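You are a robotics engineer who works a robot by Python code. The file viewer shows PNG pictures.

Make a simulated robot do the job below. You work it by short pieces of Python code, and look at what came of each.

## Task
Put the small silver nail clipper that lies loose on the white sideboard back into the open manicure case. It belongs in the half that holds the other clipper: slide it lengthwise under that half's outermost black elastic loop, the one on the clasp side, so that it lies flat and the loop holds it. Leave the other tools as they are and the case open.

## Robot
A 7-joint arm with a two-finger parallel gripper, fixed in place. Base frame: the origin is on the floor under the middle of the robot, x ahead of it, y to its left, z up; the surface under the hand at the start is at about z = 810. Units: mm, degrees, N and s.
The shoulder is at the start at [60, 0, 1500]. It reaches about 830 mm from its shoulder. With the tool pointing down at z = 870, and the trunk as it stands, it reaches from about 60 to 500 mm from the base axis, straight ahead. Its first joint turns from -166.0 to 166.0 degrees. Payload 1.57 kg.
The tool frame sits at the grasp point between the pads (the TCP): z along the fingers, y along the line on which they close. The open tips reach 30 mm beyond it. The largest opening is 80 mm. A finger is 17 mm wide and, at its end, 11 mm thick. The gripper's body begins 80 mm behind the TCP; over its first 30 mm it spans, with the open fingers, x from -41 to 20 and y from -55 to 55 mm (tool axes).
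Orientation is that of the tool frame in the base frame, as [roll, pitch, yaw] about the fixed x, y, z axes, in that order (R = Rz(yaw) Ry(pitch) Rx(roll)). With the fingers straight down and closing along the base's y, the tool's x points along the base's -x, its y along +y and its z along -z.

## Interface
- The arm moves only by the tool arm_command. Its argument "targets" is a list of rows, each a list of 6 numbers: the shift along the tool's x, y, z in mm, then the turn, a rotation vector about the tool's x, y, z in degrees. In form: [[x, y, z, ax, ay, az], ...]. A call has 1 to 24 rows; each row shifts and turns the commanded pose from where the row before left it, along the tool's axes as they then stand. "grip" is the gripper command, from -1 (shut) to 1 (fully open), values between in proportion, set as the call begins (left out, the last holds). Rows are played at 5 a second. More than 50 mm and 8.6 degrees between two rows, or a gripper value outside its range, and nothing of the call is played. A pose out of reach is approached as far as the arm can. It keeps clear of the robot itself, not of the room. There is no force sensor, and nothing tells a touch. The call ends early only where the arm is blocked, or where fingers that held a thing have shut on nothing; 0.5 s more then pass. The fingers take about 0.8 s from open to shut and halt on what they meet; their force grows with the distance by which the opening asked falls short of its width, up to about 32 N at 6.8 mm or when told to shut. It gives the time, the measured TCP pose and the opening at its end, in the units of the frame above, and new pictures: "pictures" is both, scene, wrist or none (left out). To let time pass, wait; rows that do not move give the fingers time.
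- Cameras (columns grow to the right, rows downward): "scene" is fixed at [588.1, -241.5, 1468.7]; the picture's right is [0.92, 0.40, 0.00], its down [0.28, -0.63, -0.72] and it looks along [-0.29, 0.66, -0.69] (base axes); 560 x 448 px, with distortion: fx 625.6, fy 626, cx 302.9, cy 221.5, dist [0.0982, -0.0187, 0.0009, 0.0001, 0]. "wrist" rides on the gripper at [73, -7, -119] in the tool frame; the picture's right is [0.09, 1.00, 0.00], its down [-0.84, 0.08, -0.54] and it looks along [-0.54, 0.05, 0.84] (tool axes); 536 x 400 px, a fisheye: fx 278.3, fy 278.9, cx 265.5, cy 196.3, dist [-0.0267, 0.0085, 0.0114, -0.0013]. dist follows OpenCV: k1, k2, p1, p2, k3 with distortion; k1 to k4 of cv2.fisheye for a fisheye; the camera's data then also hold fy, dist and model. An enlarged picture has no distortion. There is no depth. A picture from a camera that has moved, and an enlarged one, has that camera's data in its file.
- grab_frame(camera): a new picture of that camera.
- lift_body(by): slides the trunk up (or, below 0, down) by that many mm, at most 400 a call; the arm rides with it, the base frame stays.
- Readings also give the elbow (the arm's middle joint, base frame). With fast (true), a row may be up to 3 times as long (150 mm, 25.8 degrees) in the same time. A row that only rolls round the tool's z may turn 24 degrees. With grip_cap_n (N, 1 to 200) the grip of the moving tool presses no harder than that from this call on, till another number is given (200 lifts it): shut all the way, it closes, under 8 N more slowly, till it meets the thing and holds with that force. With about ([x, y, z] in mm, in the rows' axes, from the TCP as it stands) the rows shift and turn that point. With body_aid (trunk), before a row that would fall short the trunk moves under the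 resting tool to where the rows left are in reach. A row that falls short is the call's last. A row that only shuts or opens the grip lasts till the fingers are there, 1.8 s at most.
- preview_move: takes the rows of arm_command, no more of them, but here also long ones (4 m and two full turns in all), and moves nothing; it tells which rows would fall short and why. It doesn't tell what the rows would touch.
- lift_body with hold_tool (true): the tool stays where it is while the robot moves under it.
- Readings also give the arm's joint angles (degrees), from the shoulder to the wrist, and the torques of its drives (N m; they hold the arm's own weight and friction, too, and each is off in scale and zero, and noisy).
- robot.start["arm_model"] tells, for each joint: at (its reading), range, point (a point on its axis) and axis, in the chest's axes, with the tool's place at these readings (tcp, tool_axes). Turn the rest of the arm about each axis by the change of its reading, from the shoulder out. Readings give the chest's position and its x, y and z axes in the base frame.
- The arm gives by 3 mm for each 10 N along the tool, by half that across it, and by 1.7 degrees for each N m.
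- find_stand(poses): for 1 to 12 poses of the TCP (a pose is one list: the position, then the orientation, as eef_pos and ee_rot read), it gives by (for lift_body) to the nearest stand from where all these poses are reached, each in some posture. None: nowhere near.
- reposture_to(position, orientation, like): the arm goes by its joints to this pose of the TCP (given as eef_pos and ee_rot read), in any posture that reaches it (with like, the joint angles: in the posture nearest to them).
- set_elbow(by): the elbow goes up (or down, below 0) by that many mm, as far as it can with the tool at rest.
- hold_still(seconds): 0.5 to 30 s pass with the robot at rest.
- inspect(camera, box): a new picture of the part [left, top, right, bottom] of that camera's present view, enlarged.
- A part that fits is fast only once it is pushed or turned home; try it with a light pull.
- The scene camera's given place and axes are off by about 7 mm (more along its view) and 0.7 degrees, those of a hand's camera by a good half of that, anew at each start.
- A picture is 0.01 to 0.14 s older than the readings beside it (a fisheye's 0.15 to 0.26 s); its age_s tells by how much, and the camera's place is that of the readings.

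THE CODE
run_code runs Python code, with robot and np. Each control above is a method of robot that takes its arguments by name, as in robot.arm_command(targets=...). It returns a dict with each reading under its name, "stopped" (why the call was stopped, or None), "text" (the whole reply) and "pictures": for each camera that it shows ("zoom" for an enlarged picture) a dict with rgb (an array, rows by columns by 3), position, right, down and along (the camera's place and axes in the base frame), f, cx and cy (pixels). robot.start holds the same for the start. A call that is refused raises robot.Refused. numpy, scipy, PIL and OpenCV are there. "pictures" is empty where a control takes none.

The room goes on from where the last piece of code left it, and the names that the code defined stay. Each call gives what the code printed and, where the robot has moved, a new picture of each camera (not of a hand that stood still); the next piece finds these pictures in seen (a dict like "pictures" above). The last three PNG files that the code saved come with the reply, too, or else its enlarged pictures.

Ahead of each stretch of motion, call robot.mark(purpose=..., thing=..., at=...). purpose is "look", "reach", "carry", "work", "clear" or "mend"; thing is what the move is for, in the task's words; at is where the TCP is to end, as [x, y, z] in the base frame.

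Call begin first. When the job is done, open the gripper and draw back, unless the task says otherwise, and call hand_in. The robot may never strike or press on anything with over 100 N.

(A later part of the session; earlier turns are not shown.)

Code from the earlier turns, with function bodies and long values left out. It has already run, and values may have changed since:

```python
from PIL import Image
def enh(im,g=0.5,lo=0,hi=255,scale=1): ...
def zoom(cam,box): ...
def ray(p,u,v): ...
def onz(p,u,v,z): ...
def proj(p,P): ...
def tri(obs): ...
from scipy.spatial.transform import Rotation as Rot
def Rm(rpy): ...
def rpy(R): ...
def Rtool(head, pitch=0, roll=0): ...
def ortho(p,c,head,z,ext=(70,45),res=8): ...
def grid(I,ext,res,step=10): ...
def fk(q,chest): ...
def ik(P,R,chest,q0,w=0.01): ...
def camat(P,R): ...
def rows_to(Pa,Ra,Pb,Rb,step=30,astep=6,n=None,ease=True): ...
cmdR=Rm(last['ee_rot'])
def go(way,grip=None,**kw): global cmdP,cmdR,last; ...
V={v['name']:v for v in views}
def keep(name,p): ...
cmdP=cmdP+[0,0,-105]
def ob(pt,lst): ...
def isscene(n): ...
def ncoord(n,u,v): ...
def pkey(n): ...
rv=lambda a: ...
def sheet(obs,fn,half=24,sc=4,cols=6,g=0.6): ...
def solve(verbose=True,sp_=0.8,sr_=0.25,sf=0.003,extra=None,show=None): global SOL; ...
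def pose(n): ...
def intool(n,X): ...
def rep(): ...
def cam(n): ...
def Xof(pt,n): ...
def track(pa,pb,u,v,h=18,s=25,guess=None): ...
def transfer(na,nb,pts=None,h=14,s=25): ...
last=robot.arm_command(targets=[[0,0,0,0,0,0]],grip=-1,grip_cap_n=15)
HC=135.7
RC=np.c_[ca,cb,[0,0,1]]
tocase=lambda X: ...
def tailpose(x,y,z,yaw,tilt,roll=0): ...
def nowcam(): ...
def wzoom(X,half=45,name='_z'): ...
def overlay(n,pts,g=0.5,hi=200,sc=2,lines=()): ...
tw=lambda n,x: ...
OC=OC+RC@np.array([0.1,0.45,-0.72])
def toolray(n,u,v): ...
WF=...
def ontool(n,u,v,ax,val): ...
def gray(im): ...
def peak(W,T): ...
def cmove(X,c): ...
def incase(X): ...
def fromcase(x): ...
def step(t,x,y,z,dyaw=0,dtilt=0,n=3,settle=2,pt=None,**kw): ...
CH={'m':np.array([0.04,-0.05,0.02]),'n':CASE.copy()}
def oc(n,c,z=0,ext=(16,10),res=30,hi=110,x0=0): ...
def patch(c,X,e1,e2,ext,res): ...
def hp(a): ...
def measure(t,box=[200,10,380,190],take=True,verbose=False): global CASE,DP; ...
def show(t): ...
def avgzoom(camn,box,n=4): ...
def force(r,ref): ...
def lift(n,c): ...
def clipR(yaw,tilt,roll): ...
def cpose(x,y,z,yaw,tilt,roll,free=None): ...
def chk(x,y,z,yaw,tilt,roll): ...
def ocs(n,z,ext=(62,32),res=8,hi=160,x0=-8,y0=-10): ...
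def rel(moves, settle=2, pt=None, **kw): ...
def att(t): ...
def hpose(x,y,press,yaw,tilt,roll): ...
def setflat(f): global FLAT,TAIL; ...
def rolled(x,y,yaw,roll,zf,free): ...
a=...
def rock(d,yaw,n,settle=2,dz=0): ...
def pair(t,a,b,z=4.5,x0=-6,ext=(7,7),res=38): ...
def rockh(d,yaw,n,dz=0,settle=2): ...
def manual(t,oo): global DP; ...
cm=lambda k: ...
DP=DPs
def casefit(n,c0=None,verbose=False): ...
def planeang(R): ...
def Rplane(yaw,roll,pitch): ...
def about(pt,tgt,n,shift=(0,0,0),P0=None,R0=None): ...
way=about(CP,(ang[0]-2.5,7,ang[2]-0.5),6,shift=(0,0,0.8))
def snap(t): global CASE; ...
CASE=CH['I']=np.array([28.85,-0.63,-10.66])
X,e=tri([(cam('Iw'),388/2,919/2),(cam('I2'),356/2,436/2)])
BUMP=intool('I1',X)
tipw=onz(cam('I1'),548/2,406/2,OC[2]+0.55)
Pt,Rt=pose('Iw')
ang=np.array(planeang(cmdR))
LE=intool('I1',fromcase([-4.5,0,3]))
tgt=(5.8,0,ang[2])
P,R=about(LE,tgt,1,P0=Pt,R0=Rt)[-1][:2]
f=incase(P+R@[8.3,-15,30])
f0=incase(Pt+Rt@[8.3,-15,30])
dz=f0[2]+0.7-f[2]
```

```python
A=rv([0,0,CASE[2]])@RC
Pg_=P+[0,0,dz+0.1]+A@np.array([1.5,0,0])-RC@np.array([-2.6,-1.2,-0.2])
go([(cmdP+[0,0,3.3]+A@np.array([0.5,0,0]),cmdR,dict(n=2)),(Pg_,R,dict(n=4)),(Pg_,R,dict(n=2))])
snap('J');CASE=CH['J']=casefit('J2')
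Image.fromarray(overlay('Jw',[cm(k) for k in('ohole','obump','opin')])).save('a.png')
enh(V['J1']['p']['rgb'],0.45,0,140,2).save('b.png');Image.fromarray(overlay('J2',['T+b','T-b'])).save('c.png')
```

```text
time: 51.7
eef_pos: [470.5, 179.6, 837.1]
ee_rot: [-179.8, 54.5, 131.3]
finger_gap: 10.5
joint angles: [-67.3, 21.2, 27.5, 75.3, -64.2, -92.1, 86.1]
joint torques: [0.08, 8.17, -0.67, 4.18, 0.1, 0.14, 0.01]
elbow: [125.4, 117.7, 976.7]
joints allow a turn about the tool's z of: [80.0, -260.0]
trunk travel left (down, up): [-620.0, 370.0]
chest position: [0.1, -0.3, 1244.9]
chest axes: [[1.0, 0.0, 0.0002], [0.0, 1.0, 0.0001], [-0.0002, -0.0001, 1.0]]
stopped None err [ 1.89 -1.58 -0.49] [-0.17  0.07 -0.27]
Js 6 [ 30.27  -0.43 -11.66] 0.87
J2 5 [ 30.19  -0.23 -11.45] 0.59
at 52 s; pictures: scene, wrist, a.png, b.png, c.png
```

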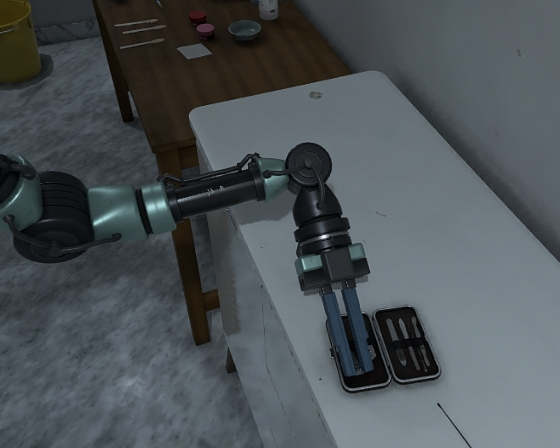

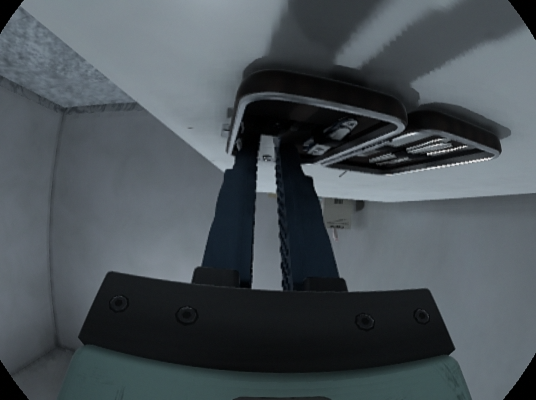

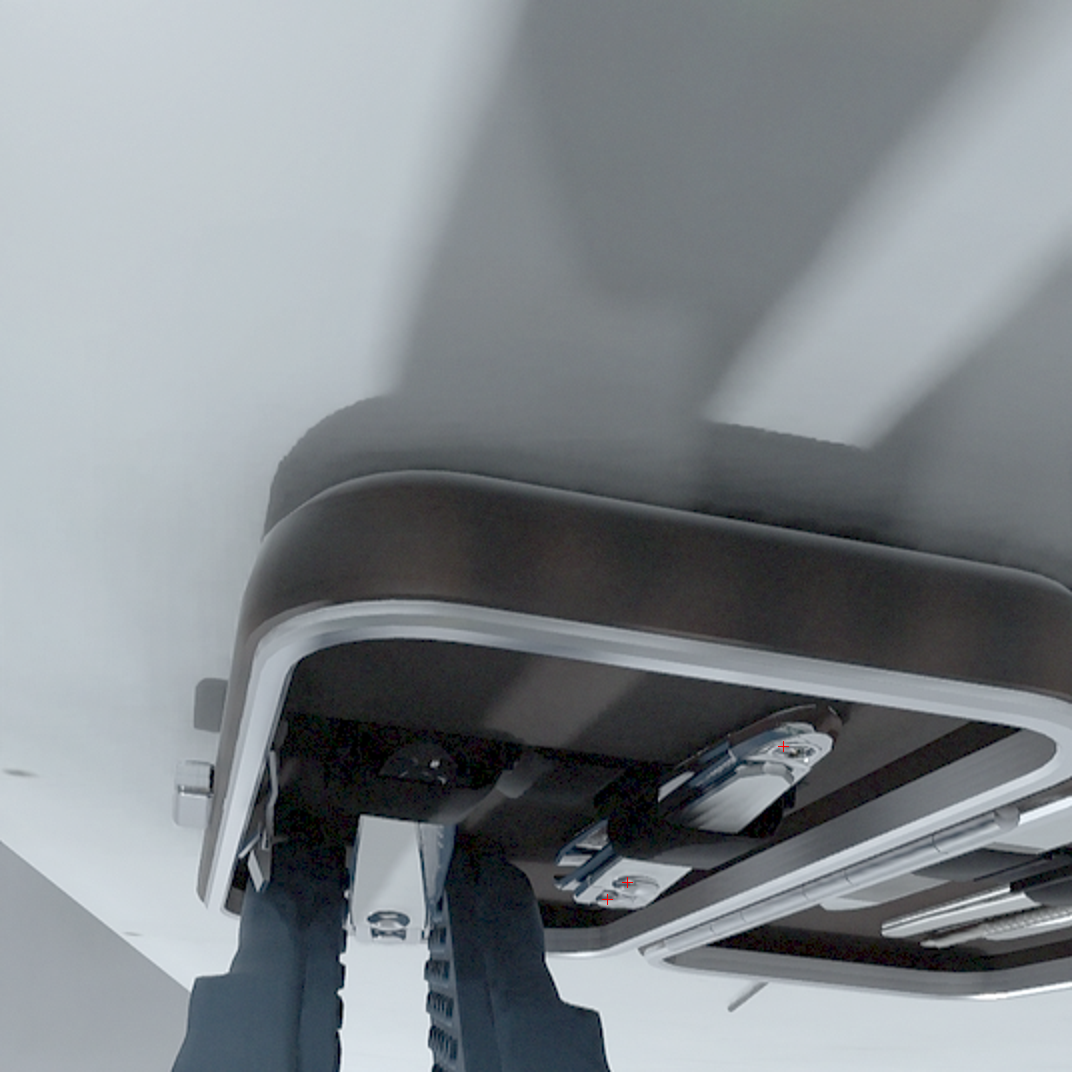

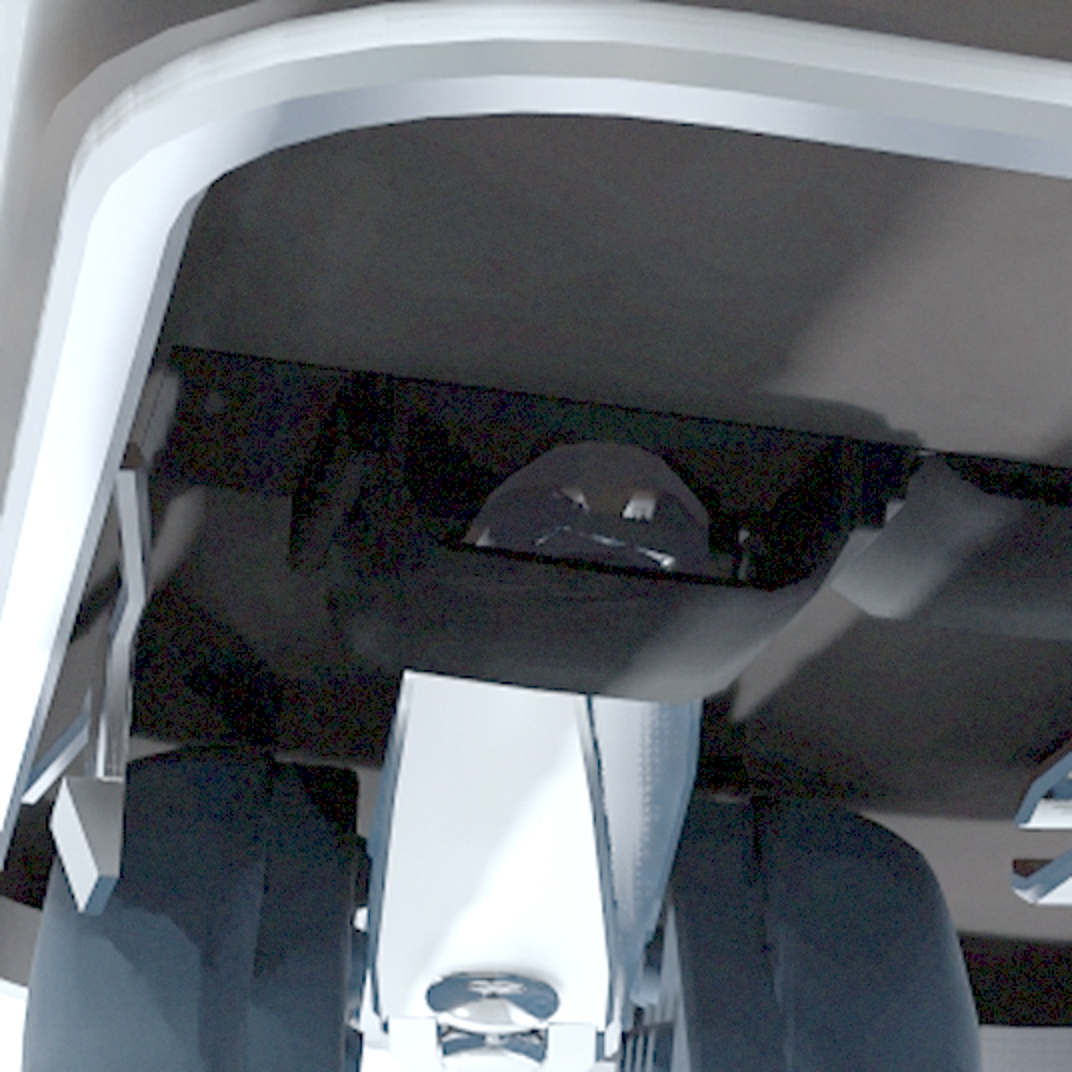

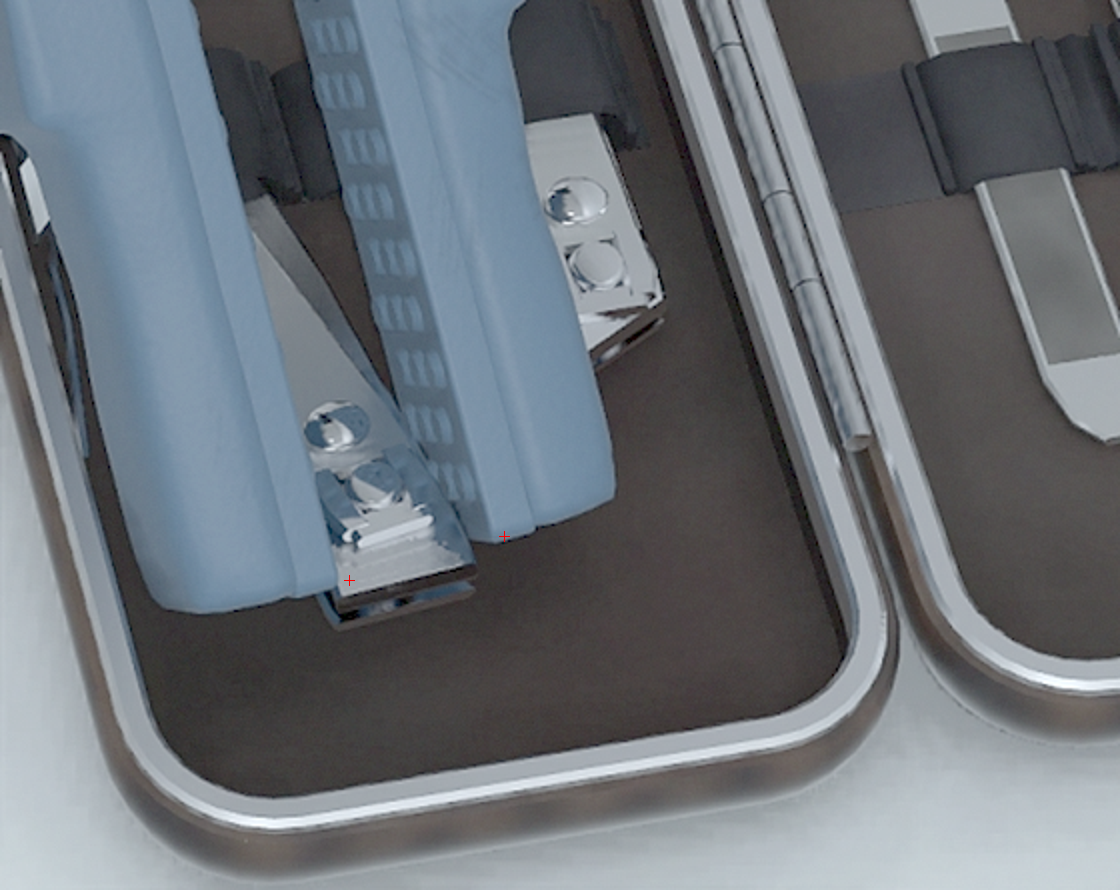

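```python
import inspect as _i
print(cmdP, cmdR, CASE, {k:v for k,v in last.items() if k not in('pictures','text')})
from PIL import Image
p=robot.grab_frame(camera='scene')['pictures']['scene']; Image.fromarray(p['rgb']).resize((1120,896),Image.LANCZOS).save('a.png')
p=robot.grab_frame(camera='wrist')['pictures']['wrist']; Image.fromarray(p['rgb']).resize((1072,800),Image.LANCZOS).save('b.png')
p=robot.inspect(camera='scene',box=[325,325,415,415])['pictures']['zoom']; Image.fromarray(p['rgb']).resize((896,896),Image.LANCZOS).save('c.png')
```

```text
[468.61 181.18 837.59] [[-0.38  0.76  0.53]
 [ 0.44  0.65 -0.62]
 [-0.81  0.   -0.58]] [ 30.19  -0.23 -11.45] {'stopped': None, 'time': 51.7, 'eef_pos': [470.5, 179.6, 837.1], 'ee_rot': [-179.8, 54.5, 131.3], 'finger_gap': 10.5, 'joint angles': [-67.3, 21.2, 27.5, 75.3, -64.2, -92.1, 86.1], 'joint torques': [0.08, 8.17, -0.67, 4.18, 0.1, 0.14, 0.01], 'elbow': [125.4, 117.7, 976.7], "joints allow a turn about the tool's z of": [80.0, -260.0], 'trunk travel left (down, up)': [-620.0, 370.0], 'chest position': [0.1, -0.3, 1244.9], 'chest axes': [[1.0, 0.0, 0.0002], [0.0, 1.0, 0.0001], [-0.0002, -0.0001, 1.0]]}
at 52 s; pictures: a.png, b.png, c.png
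```

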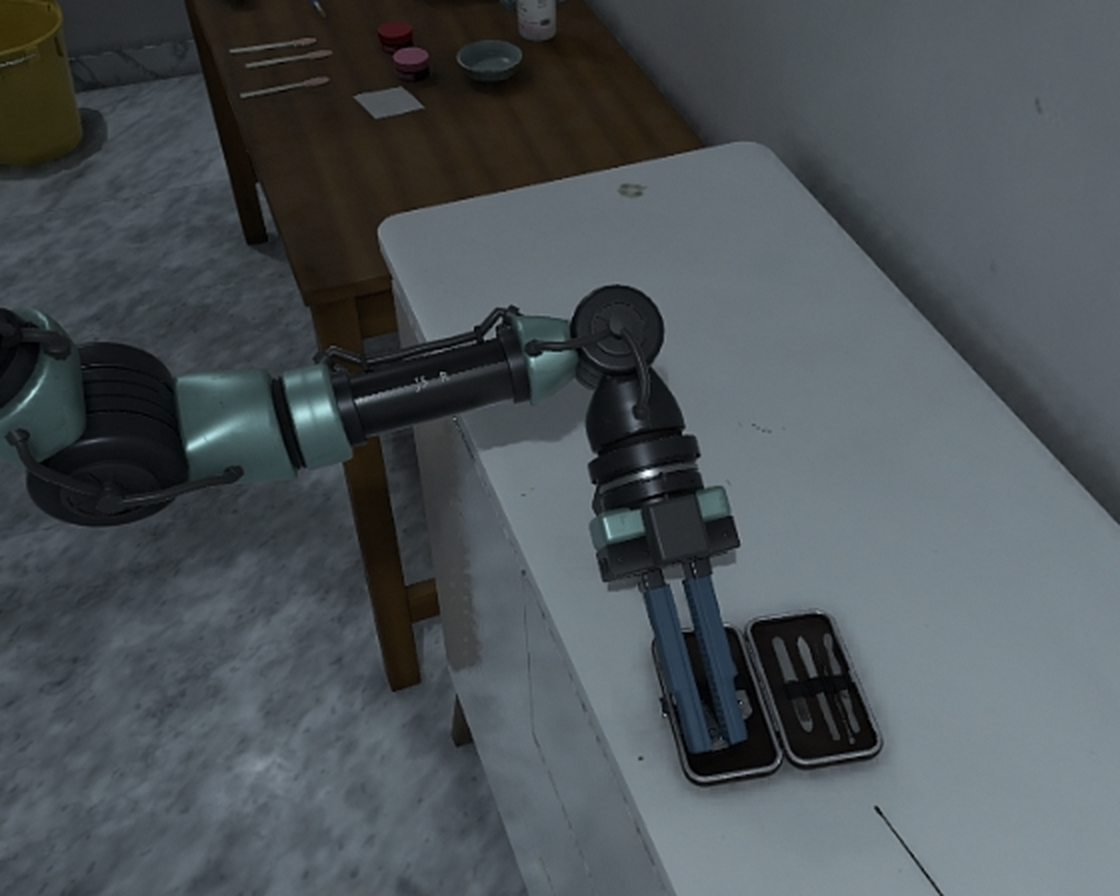

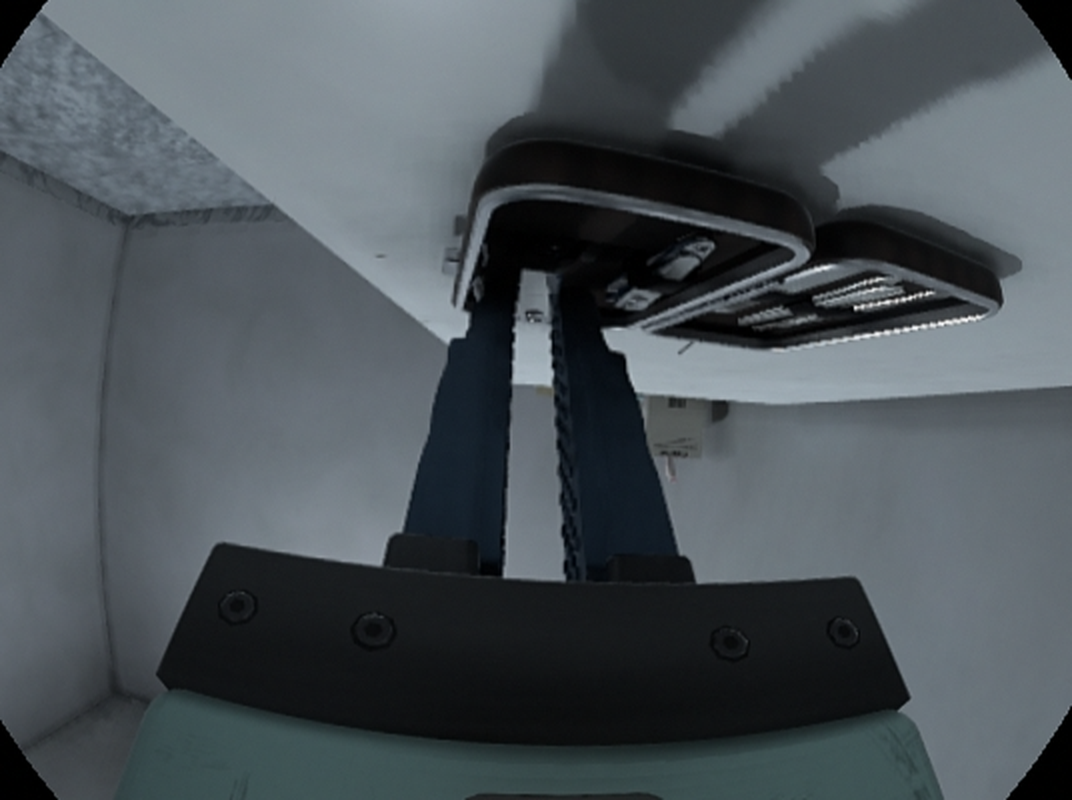

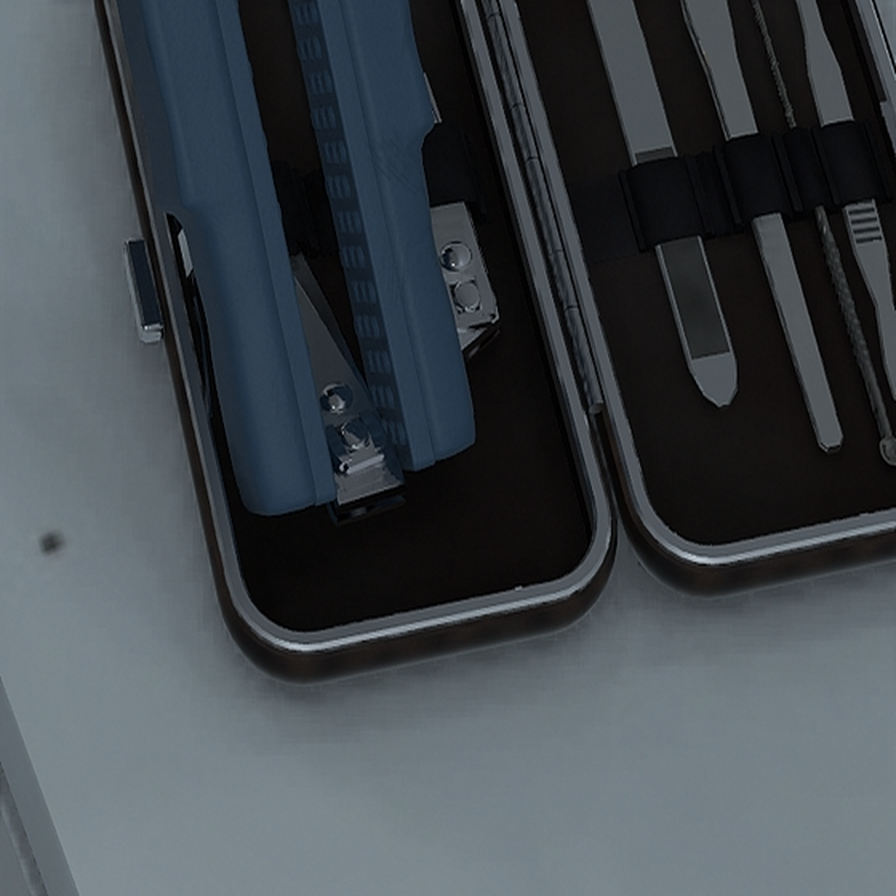

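```python
robot.mark(purpose='clear',thing='small silver nail clipper',at=[470,180,862])
go([(cmdP,cmdR,dict(n=2))],grip=-0.64)
snap('K')
print(V.keys() if False else '')
a=np.hstack([np.array(enh(V[n]['rgb'],0.6,0,200,1)) for n in('J2','K2')]);Image.fromarray(a).save('a.png')
a=np.hstack([np.array(enh(V[n]['rgb'],0.5,0,160,1)) for n in('J1','K1')]);Image.fromarray(a).resize((a.shape[1]*3//2,a.shape[0]*3//2),Image.LANCZOS).save('b.png')
a=np.hstack([np.array(enh(V[n]['rgb'],0.5,0,160,1)) for n in('J3','K3')]);Image.fromarray(a).save('c.png')
```

```text
time: 52.3
eef_pos: [470.2, 179.8, 837.1]
ee_rot: [-179.7, 54.6, 131.3]
finger_gap: 14.5
joint angles: [-67.3, 21.2, 27.5, 75.2, -64.3, -92.2, 86.2]
joint torques: [0.46, 7.9, -0.69, 3.93, 0.03, 0.19, -0.05]
elbow: [125.4, 117.7, 976.7]
joints allow a turn about the tool's z of: [80.0, -260.0]
trunk travel left (down, up): [-620.0, 370.0]
chest position: [0.1, -0.3, 1244.9]
chest axes: [[1.0, 0.0, 0.0002], [0.0, 1.0, 0.0001], [-0.0002, -0.0001, 1.0]]
stopped None err [ 1.59 -1.38 -0.49] [-0.07 -0.03 -0.27]
Ks 7 [ 30.68   2.13 -11.71] 0.95

Traceback (most recent call last):
  File "code66", line 5, in <module>
    a=np.hstack([np.array(enh(V[n]['rgb'],0.6,0,200,1)) for n in('J2','K2')]);Image.fromarray(a).save('a.png')
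                              ~~~~^^^^^^^
KeyError: 'rgb'
at 52 s; pictures: scene, wrist, 332_zoom.png, 333_zoom.png, 334_zoom.png
```

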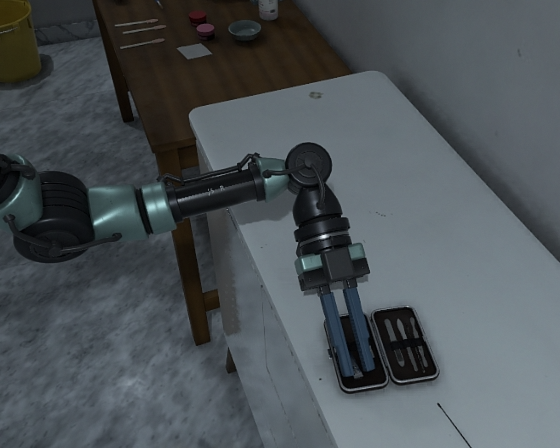

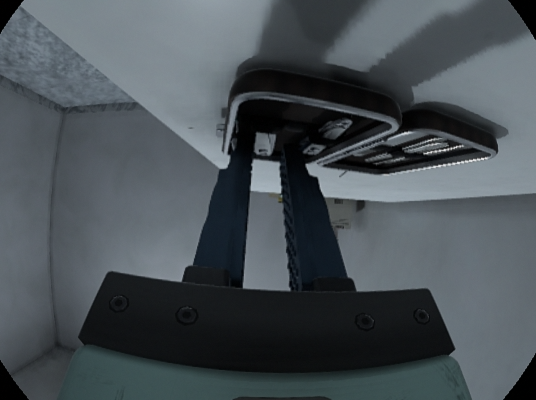

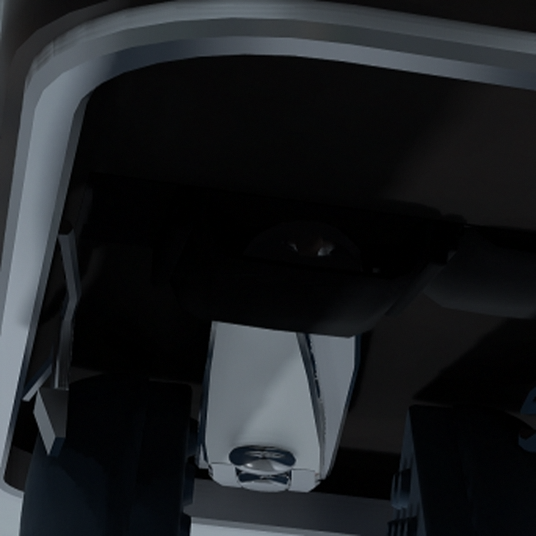

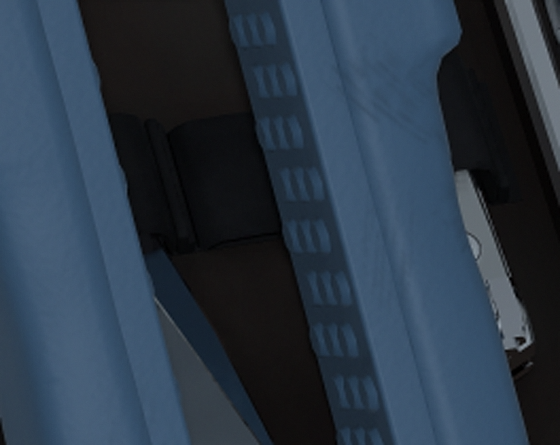

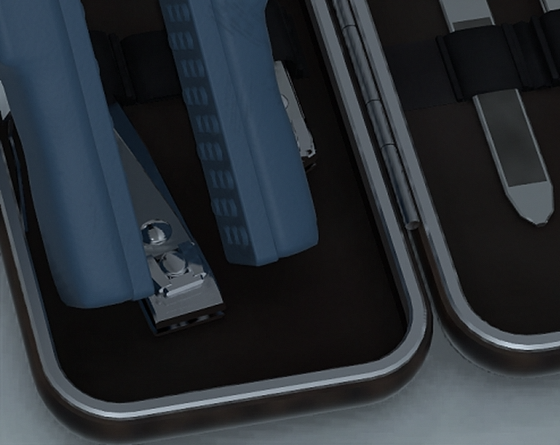

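```python
print(SOL['X'], DP, WF)
A=rv([0,0,CASE[2]])@RC
TIP=np.array([0,0,30.])
P1=cmdP+A@[0.5,-0.6,8];P2=cmdP+A@[3,-1.5,26]
R3=Rtool(HC+CASE[2]+90,0,0);P3=fromcase([-6,-3,32])-R3@TIP
rows=rows_to(cmdP,cmdR,P2,cmdR,n=2)+rows_to(P2,cmdR,P3,R3,n=20)
r=robot.preview_move(targets=rows);print(r['text']);print(P3,np.abs(np.array(rows)[:,3:]).max(0),np.linalg.norm(np.array(rows)[:,3:],axis=1).max())
```

```text
{'ball': array([575.59, 199.09, 814.69]), 'bump': array([570.44, 324.12, 817.02]), 'dash': array([416.81, 378.25, 810.44]), 'dot1': array([426.82, 442.05, 810.44]), 'dot4': array([413.49, 443.53, 810.43]), 'etip': array([524.28, 249.16, 814.66]), 'hcL': array([584.03, 329.97, 814.48]), 'hcR': array([576.51, 337.52, 814.98]), 'hole': array([547.3 , 302.08, 812.59]), 'obump': array([509.11, 182.24, 820.06]), 'ohole': array([484.75, 206.06, 815.69]), 'opin': array([513.54, 177.96, 820.67]), 'pin': array([574.98, 328.44, 817.93]), 'spot': array([445.53, 141.46, 810.43]), 'spot2': array([569.06, 373.11, 810.43]), 'spot3': array([578.44, 307.89, 810.44]), 'sprF': array([461.86, 170.28, 818.75]), 'sprN': array([490.4 , 142.44, 818.82])} [ 0.97  1.15  0.85  0.13 -0.15 -0.08] [(array([484.75, 206.06, 815.69]), 'j3', 1), (array([509.11, 182.24, 820.06]), 'j3', 1), (array([513.54, 177.96, 820.67]), 'j3', 1), (array([461.86, 170.28, 818.75]), 'j3', 1), (array([490.4 , 142.44, 818.82]), 'j3', 1), (array([575.59, 199.09, 814.69]), 'j3', 1), (array([445.53, 141.46, 810.43]), 'j4', 0), (array([550.7 , 191.44, 814.31]), 'j3', 1), (array([566.8 , 195.4 , 815.01]), 'j3', 1), (array([515.44, 170.7 , 817.51]), 'j3', 1), (array([476.36, 147.7 , 818.51]), 'j3', 1), (array([467.84, 156.2 , 818.51]), 'j3', 1), (array([581.52, 166.88, 811.24]), 'j3', 0), (array([543.25,  73.48, 810.44]), 'j3',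 0)]
every row is in reach
[462.43 188.87 875.51] [2.52 2.84 4.89] 6.196571354856203
at 52 s; pictures: scene, wrist
```

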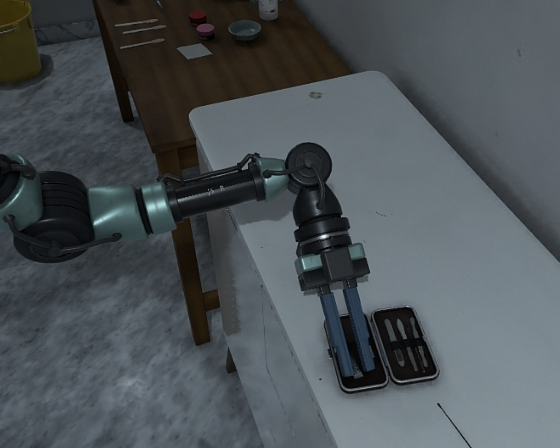

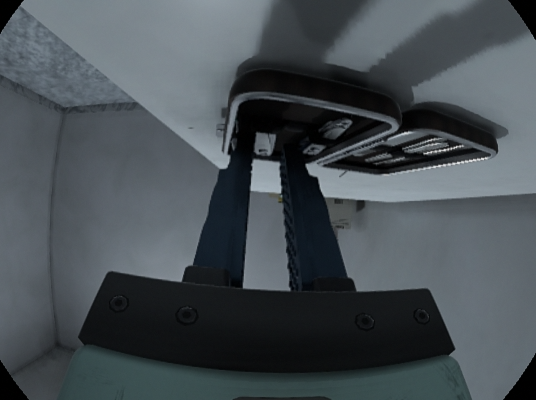

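```python
robot.mark(purpose='clear',thing='small silver nail clipper',at=[float(a) for a in P2])
go([(cmdP+A@[0.2,-0.5,2.5],cmdR,dict(n=1)),(P1,cmdR,dict(n=1)),(P2,cmdR,dict(n=2))])
keep('Ls',zoom('scene',[325,325,415,415]));CASE=CH['L']=casefit('Ls')
keep('L2',zoom('scene',[328,332,398,388]));wzoom(fromcase([-10,0,2]),30,'L1')
enh(V['L2']['p']['rgb'],0.6,0,200,2).save('a.png');enh(V['L1']['p']['rgb'],0.5,0,160,2).save('b.png')
rv_=Rot.from_matrix(cmdR.T@R3).as_rotvec()
for s in np.linspace(0,1,11):
    P=P2+(P3-P2)*s;R=cmdR@Rot.from_rotvec(rv_*s).as_matrix()
    print(round(s,1),round(min(incase(P+R@[x,y,30])[2] for x in(-8.5,8.5) for y in(-51,51)),1),incase(P+R@[73,-7,-119]))
```

```text
time: 53.5
eef_pos: [469.4, 184.0, 862.0]
ee_rot: [-179.8, 54.5, 131.5]
finger_gap: 14.5
joint angles: [-69.5, 22.2, 29.7, 79.3, -65.6, -94.2, 82.1]
joint torques: [0.43, 9.24, -1.45, 4.37, -0.41, 0.17, -0.03]
elbow: [121.1, 123.7, 975.9]
joints allow a turn about the tool's z of: [90.0, -260.0]
trunk travel left (down, up): [-620.0, 370.0]
chest position: [0.3, -0.2, 1244.6]
chest axes: [[1.0, 0.0, 0.0], [0.0, 1.0, 0.0], [0.0, 0.0, 1.0]]
stopped None err [ 1.22 -0.51 -1.59] [-0.34  0.07 -0.38]
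Ls 7 [ 30.65   2.32 -11.54] 0.44
0.0 25.8 [124.75  17.68  59.59]
0.1 22.3 [120.16  34.72  72.54]
0.2 19.5 [112.6   49.93  86.26]
0.3 17.6 [102.32  62.87 100.39]
0.4 16.6 [ 89.62  73.18 114.56]
0.5 16.7 [ 74.89  80.58 128.4 ]
0.6 17.8 [ 58.56  84.85 141.55]
0.7 19.9 [ 41.11  85.9  153.68]
0.8 23.0 [ 23.06  83.69 164.47]
0.9 27.1 [  4.94  78.29 173.65]
1.0 32.0 [-12.72  69.86 181.  ]
at 54 s; pictures: scene, wrist, a.png, b.png
```

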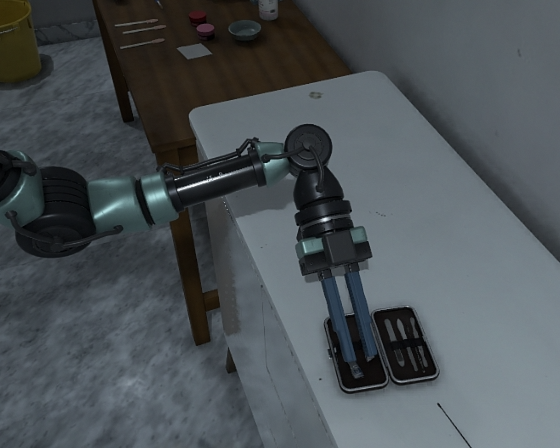

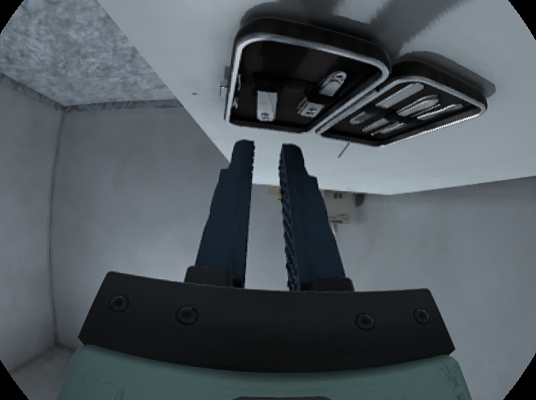

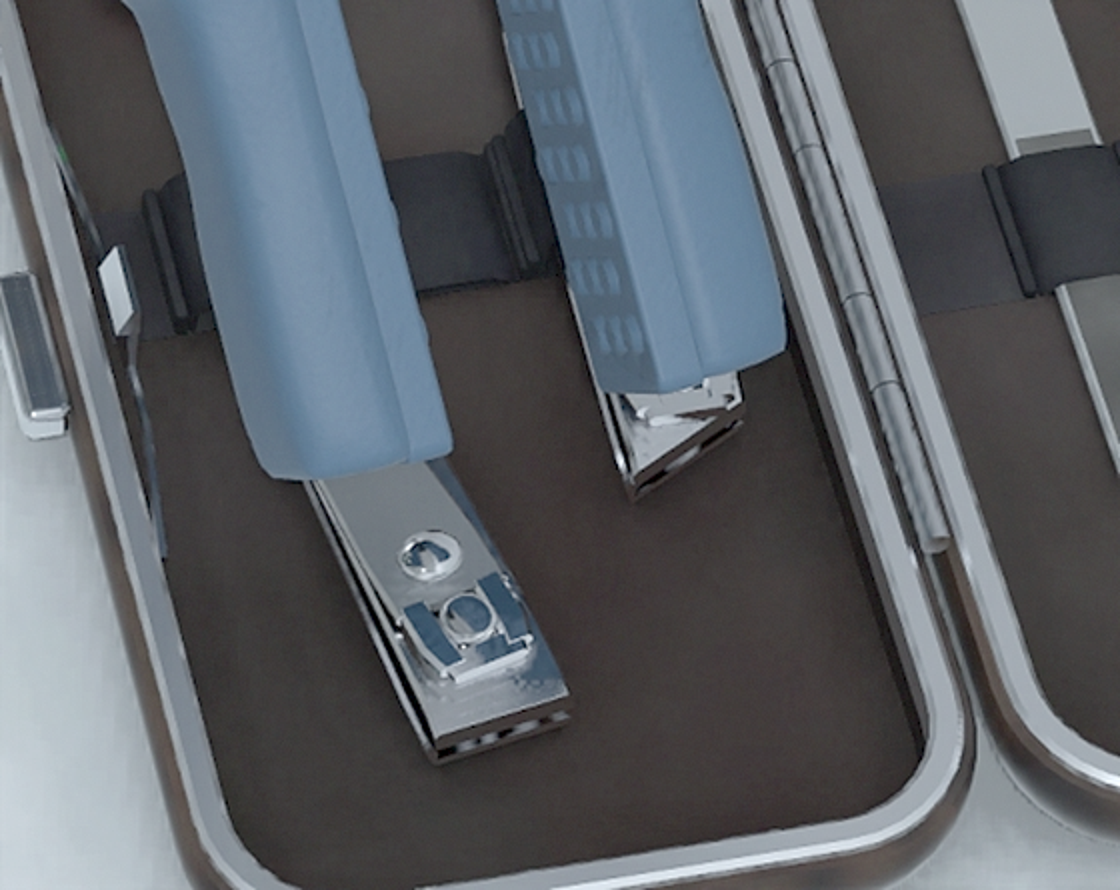

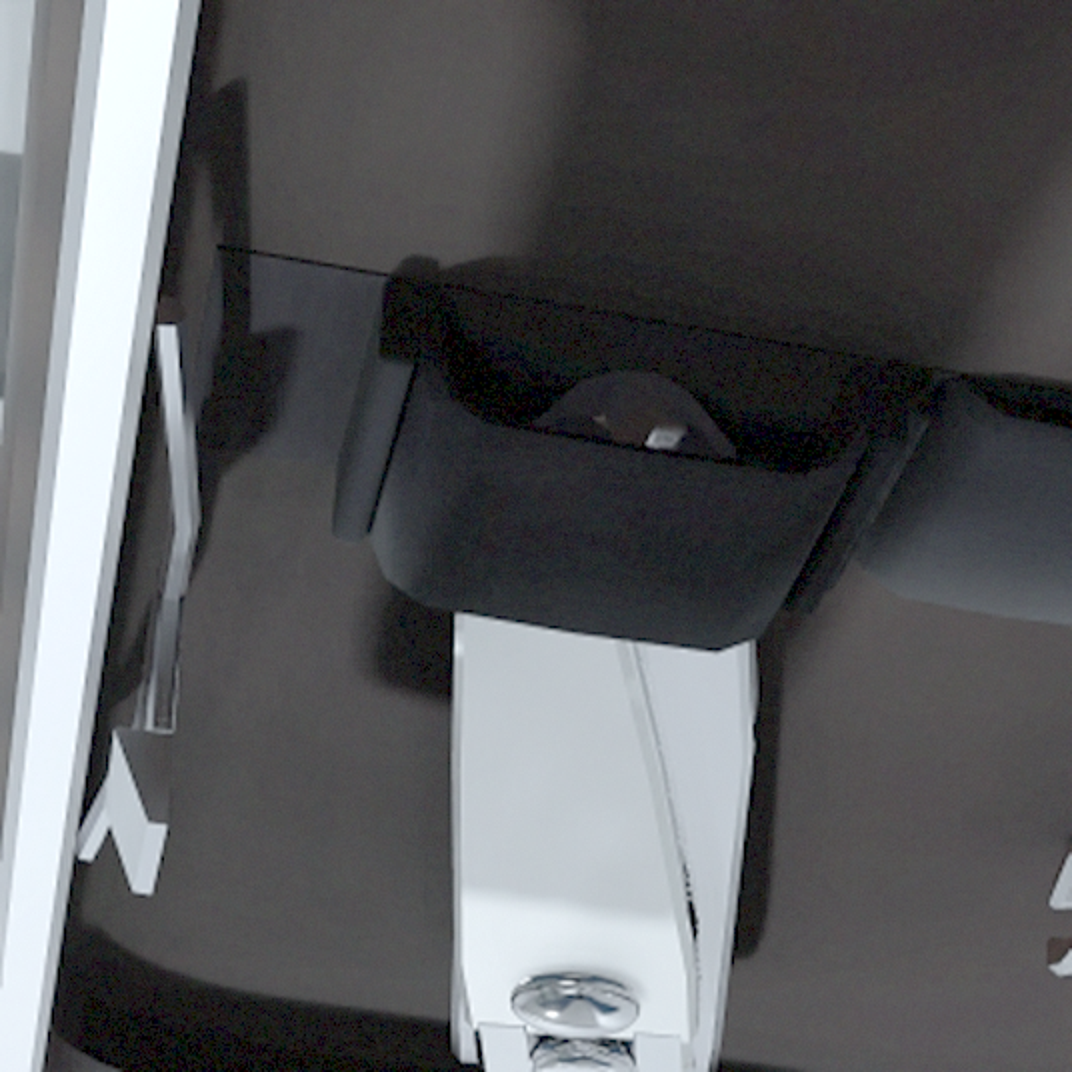

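```python
robot.mark(purpose='reach',thing='small silver nail clipper',at=[float(a) for a in P3])
R3=Rtool(HC+CASE[2]+90,0,0);P3=fromcase([-6,-3,28])-R3@TIP
R0=cmdR.copy();P0=cmdP.copy();rv_=Rot.from_matrix(R0.T@R3).as_rotvec();way=[];n=16
for i in range(1,n+1):
    s=i/n;s=0.5*s+0.5*(0.5-0.5*np.cos(np.pi*s))
    way.append((P0+(P3-P0)*s+[0,0,14*np.sin(np.pi*s)],R0@Rot.from_rotvec(rv_*s).as_matrix(),dict(n=1)))
way.append((P3,R3,dict(n=2)))
go(way,grip=0.95)
keep('Ms',zoom('scene',[315,305,415,405]));keep('Mw',zoom('wrist',[150,40,400,260]));keep('M2',zoom('scene',[328,332,398,388]))
SOL['dp'][pkey('Mw')]=np.zeros(6)
wzoom(fromcase([-25,-2,2]),62,'M1')
Image.fromarray(overlay('Ms',[fromcase([0,0,0])]+[tw('Ms',[x,y,30]) for x in(-8.3,8.3) for y in(-50,-39,39,50)])).save('a.png')
Image.fromarray(overlay('Mw',[cmove(X,CASE) if c else X for X,_,c in WF]+[tw('Ms',[x,y,30]) for x in(-8.3,8.3) for y in(-50,-39,39,50)])).save('b.png')
enh(V['M1']['p']['rgb'],0.5,0,200,2).save('c.png')
```

```text
time: 57.2
eef_pos: [464.3, 187.8, 869.5]
ee_rot: [179.7, -0.1, -145.5]
finger_gap: 78.4
joint angles: [-49.6, 30.7, 34.6, 89.0, -18.2, -114.1, -23.2]
joint torques: [0.29, 9.9, -1.33, 4.63, 0.25, 0.14, -0.08]
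elbow: [184.3, 121.2, 1000.2]
joints allow a turn about the tool's z of: [220.0, -150.0]
trunk travel left (down, up): [-620.0, 370.0]
chest position: [0.3, -0.2, 1244.6]
chest axes: [[1.0, 0.0, 0.0], [0.0, 1.0, 0.0], [0.0, 0.0, 1.0]]
stopped None err [ 1.97 -0.93 -2.01] [-0.3   0.1  -0.34]
at 57 s; pictures: scene, wrist, a.png, b.png, c.png
```

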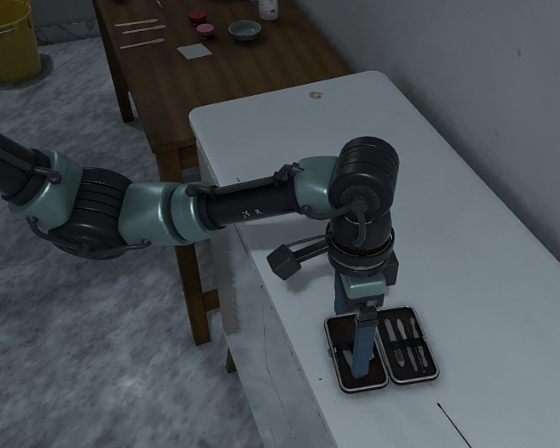

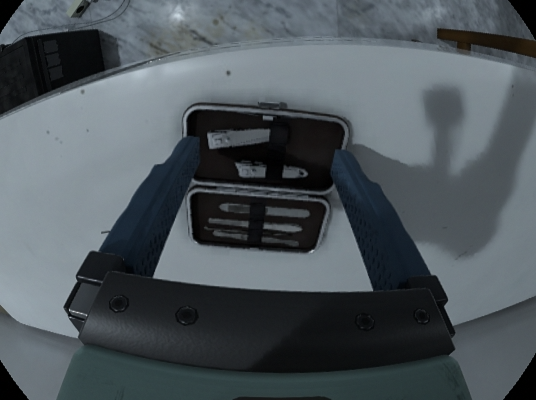

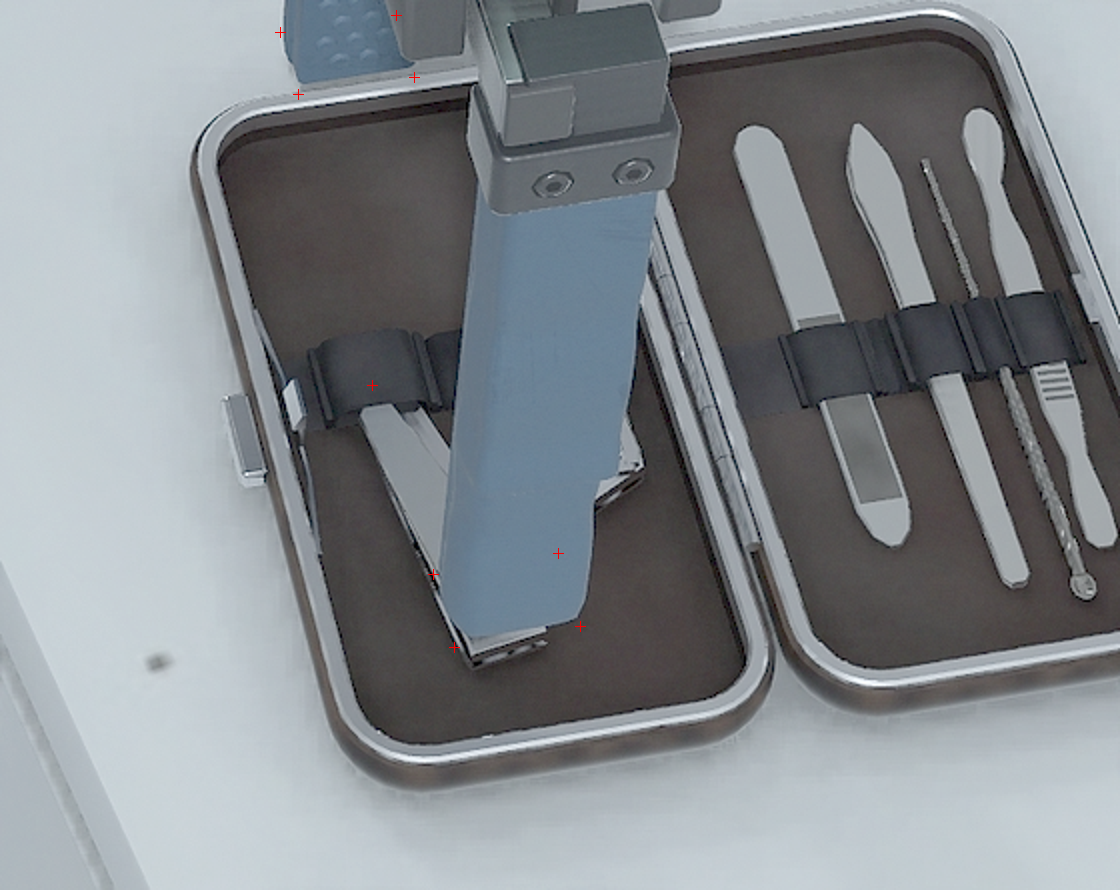

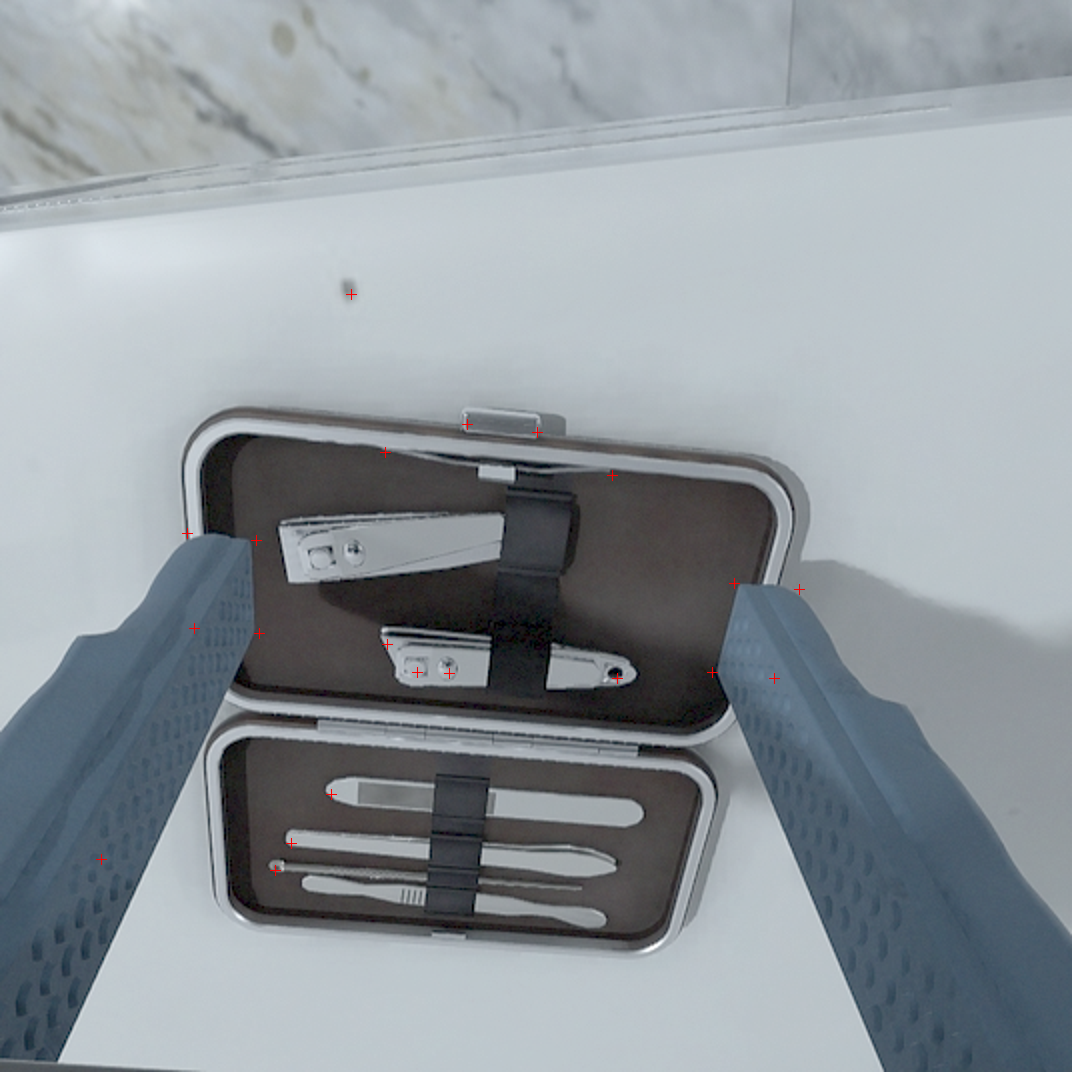

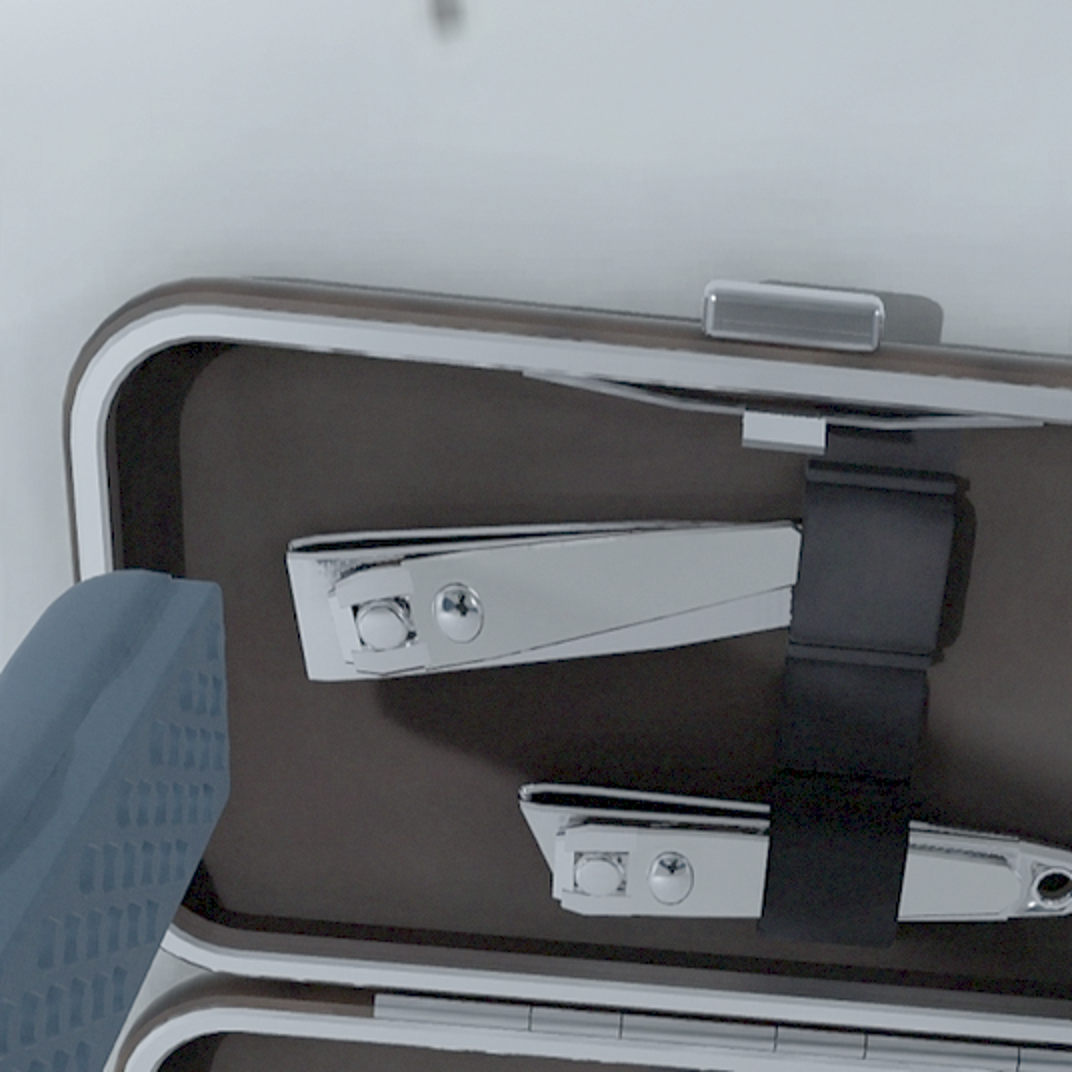

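```python
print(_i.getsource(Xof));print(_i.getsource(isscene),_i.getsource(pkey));print(SOL.keys(),SOL.get('T'))
keep('M3',zoom('scene',[335,300,365,324]))
I=overlay('M3',['T+b','T+f'],hi=255);Image.fromarray(I).save('a.png')
I=overlay('M2',['T-b','T-f'],hi=255);Image.fromarray(I).save('b.png')
```

```text
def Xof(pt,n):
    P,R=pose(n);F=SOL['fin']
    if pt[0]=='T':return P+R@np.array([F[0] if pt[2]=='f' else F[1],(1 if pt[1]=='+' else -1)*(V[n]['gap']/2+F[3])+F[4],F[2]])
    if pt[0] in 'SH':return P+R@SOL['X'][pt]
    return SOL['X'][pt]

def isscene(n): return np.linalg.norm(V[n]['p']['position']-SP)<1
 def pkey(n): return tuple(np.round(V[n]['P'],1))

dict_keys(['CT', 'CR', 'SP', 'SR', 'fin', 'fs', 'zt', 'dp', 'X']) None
at 57 s; pictures: a.png, b.png
```

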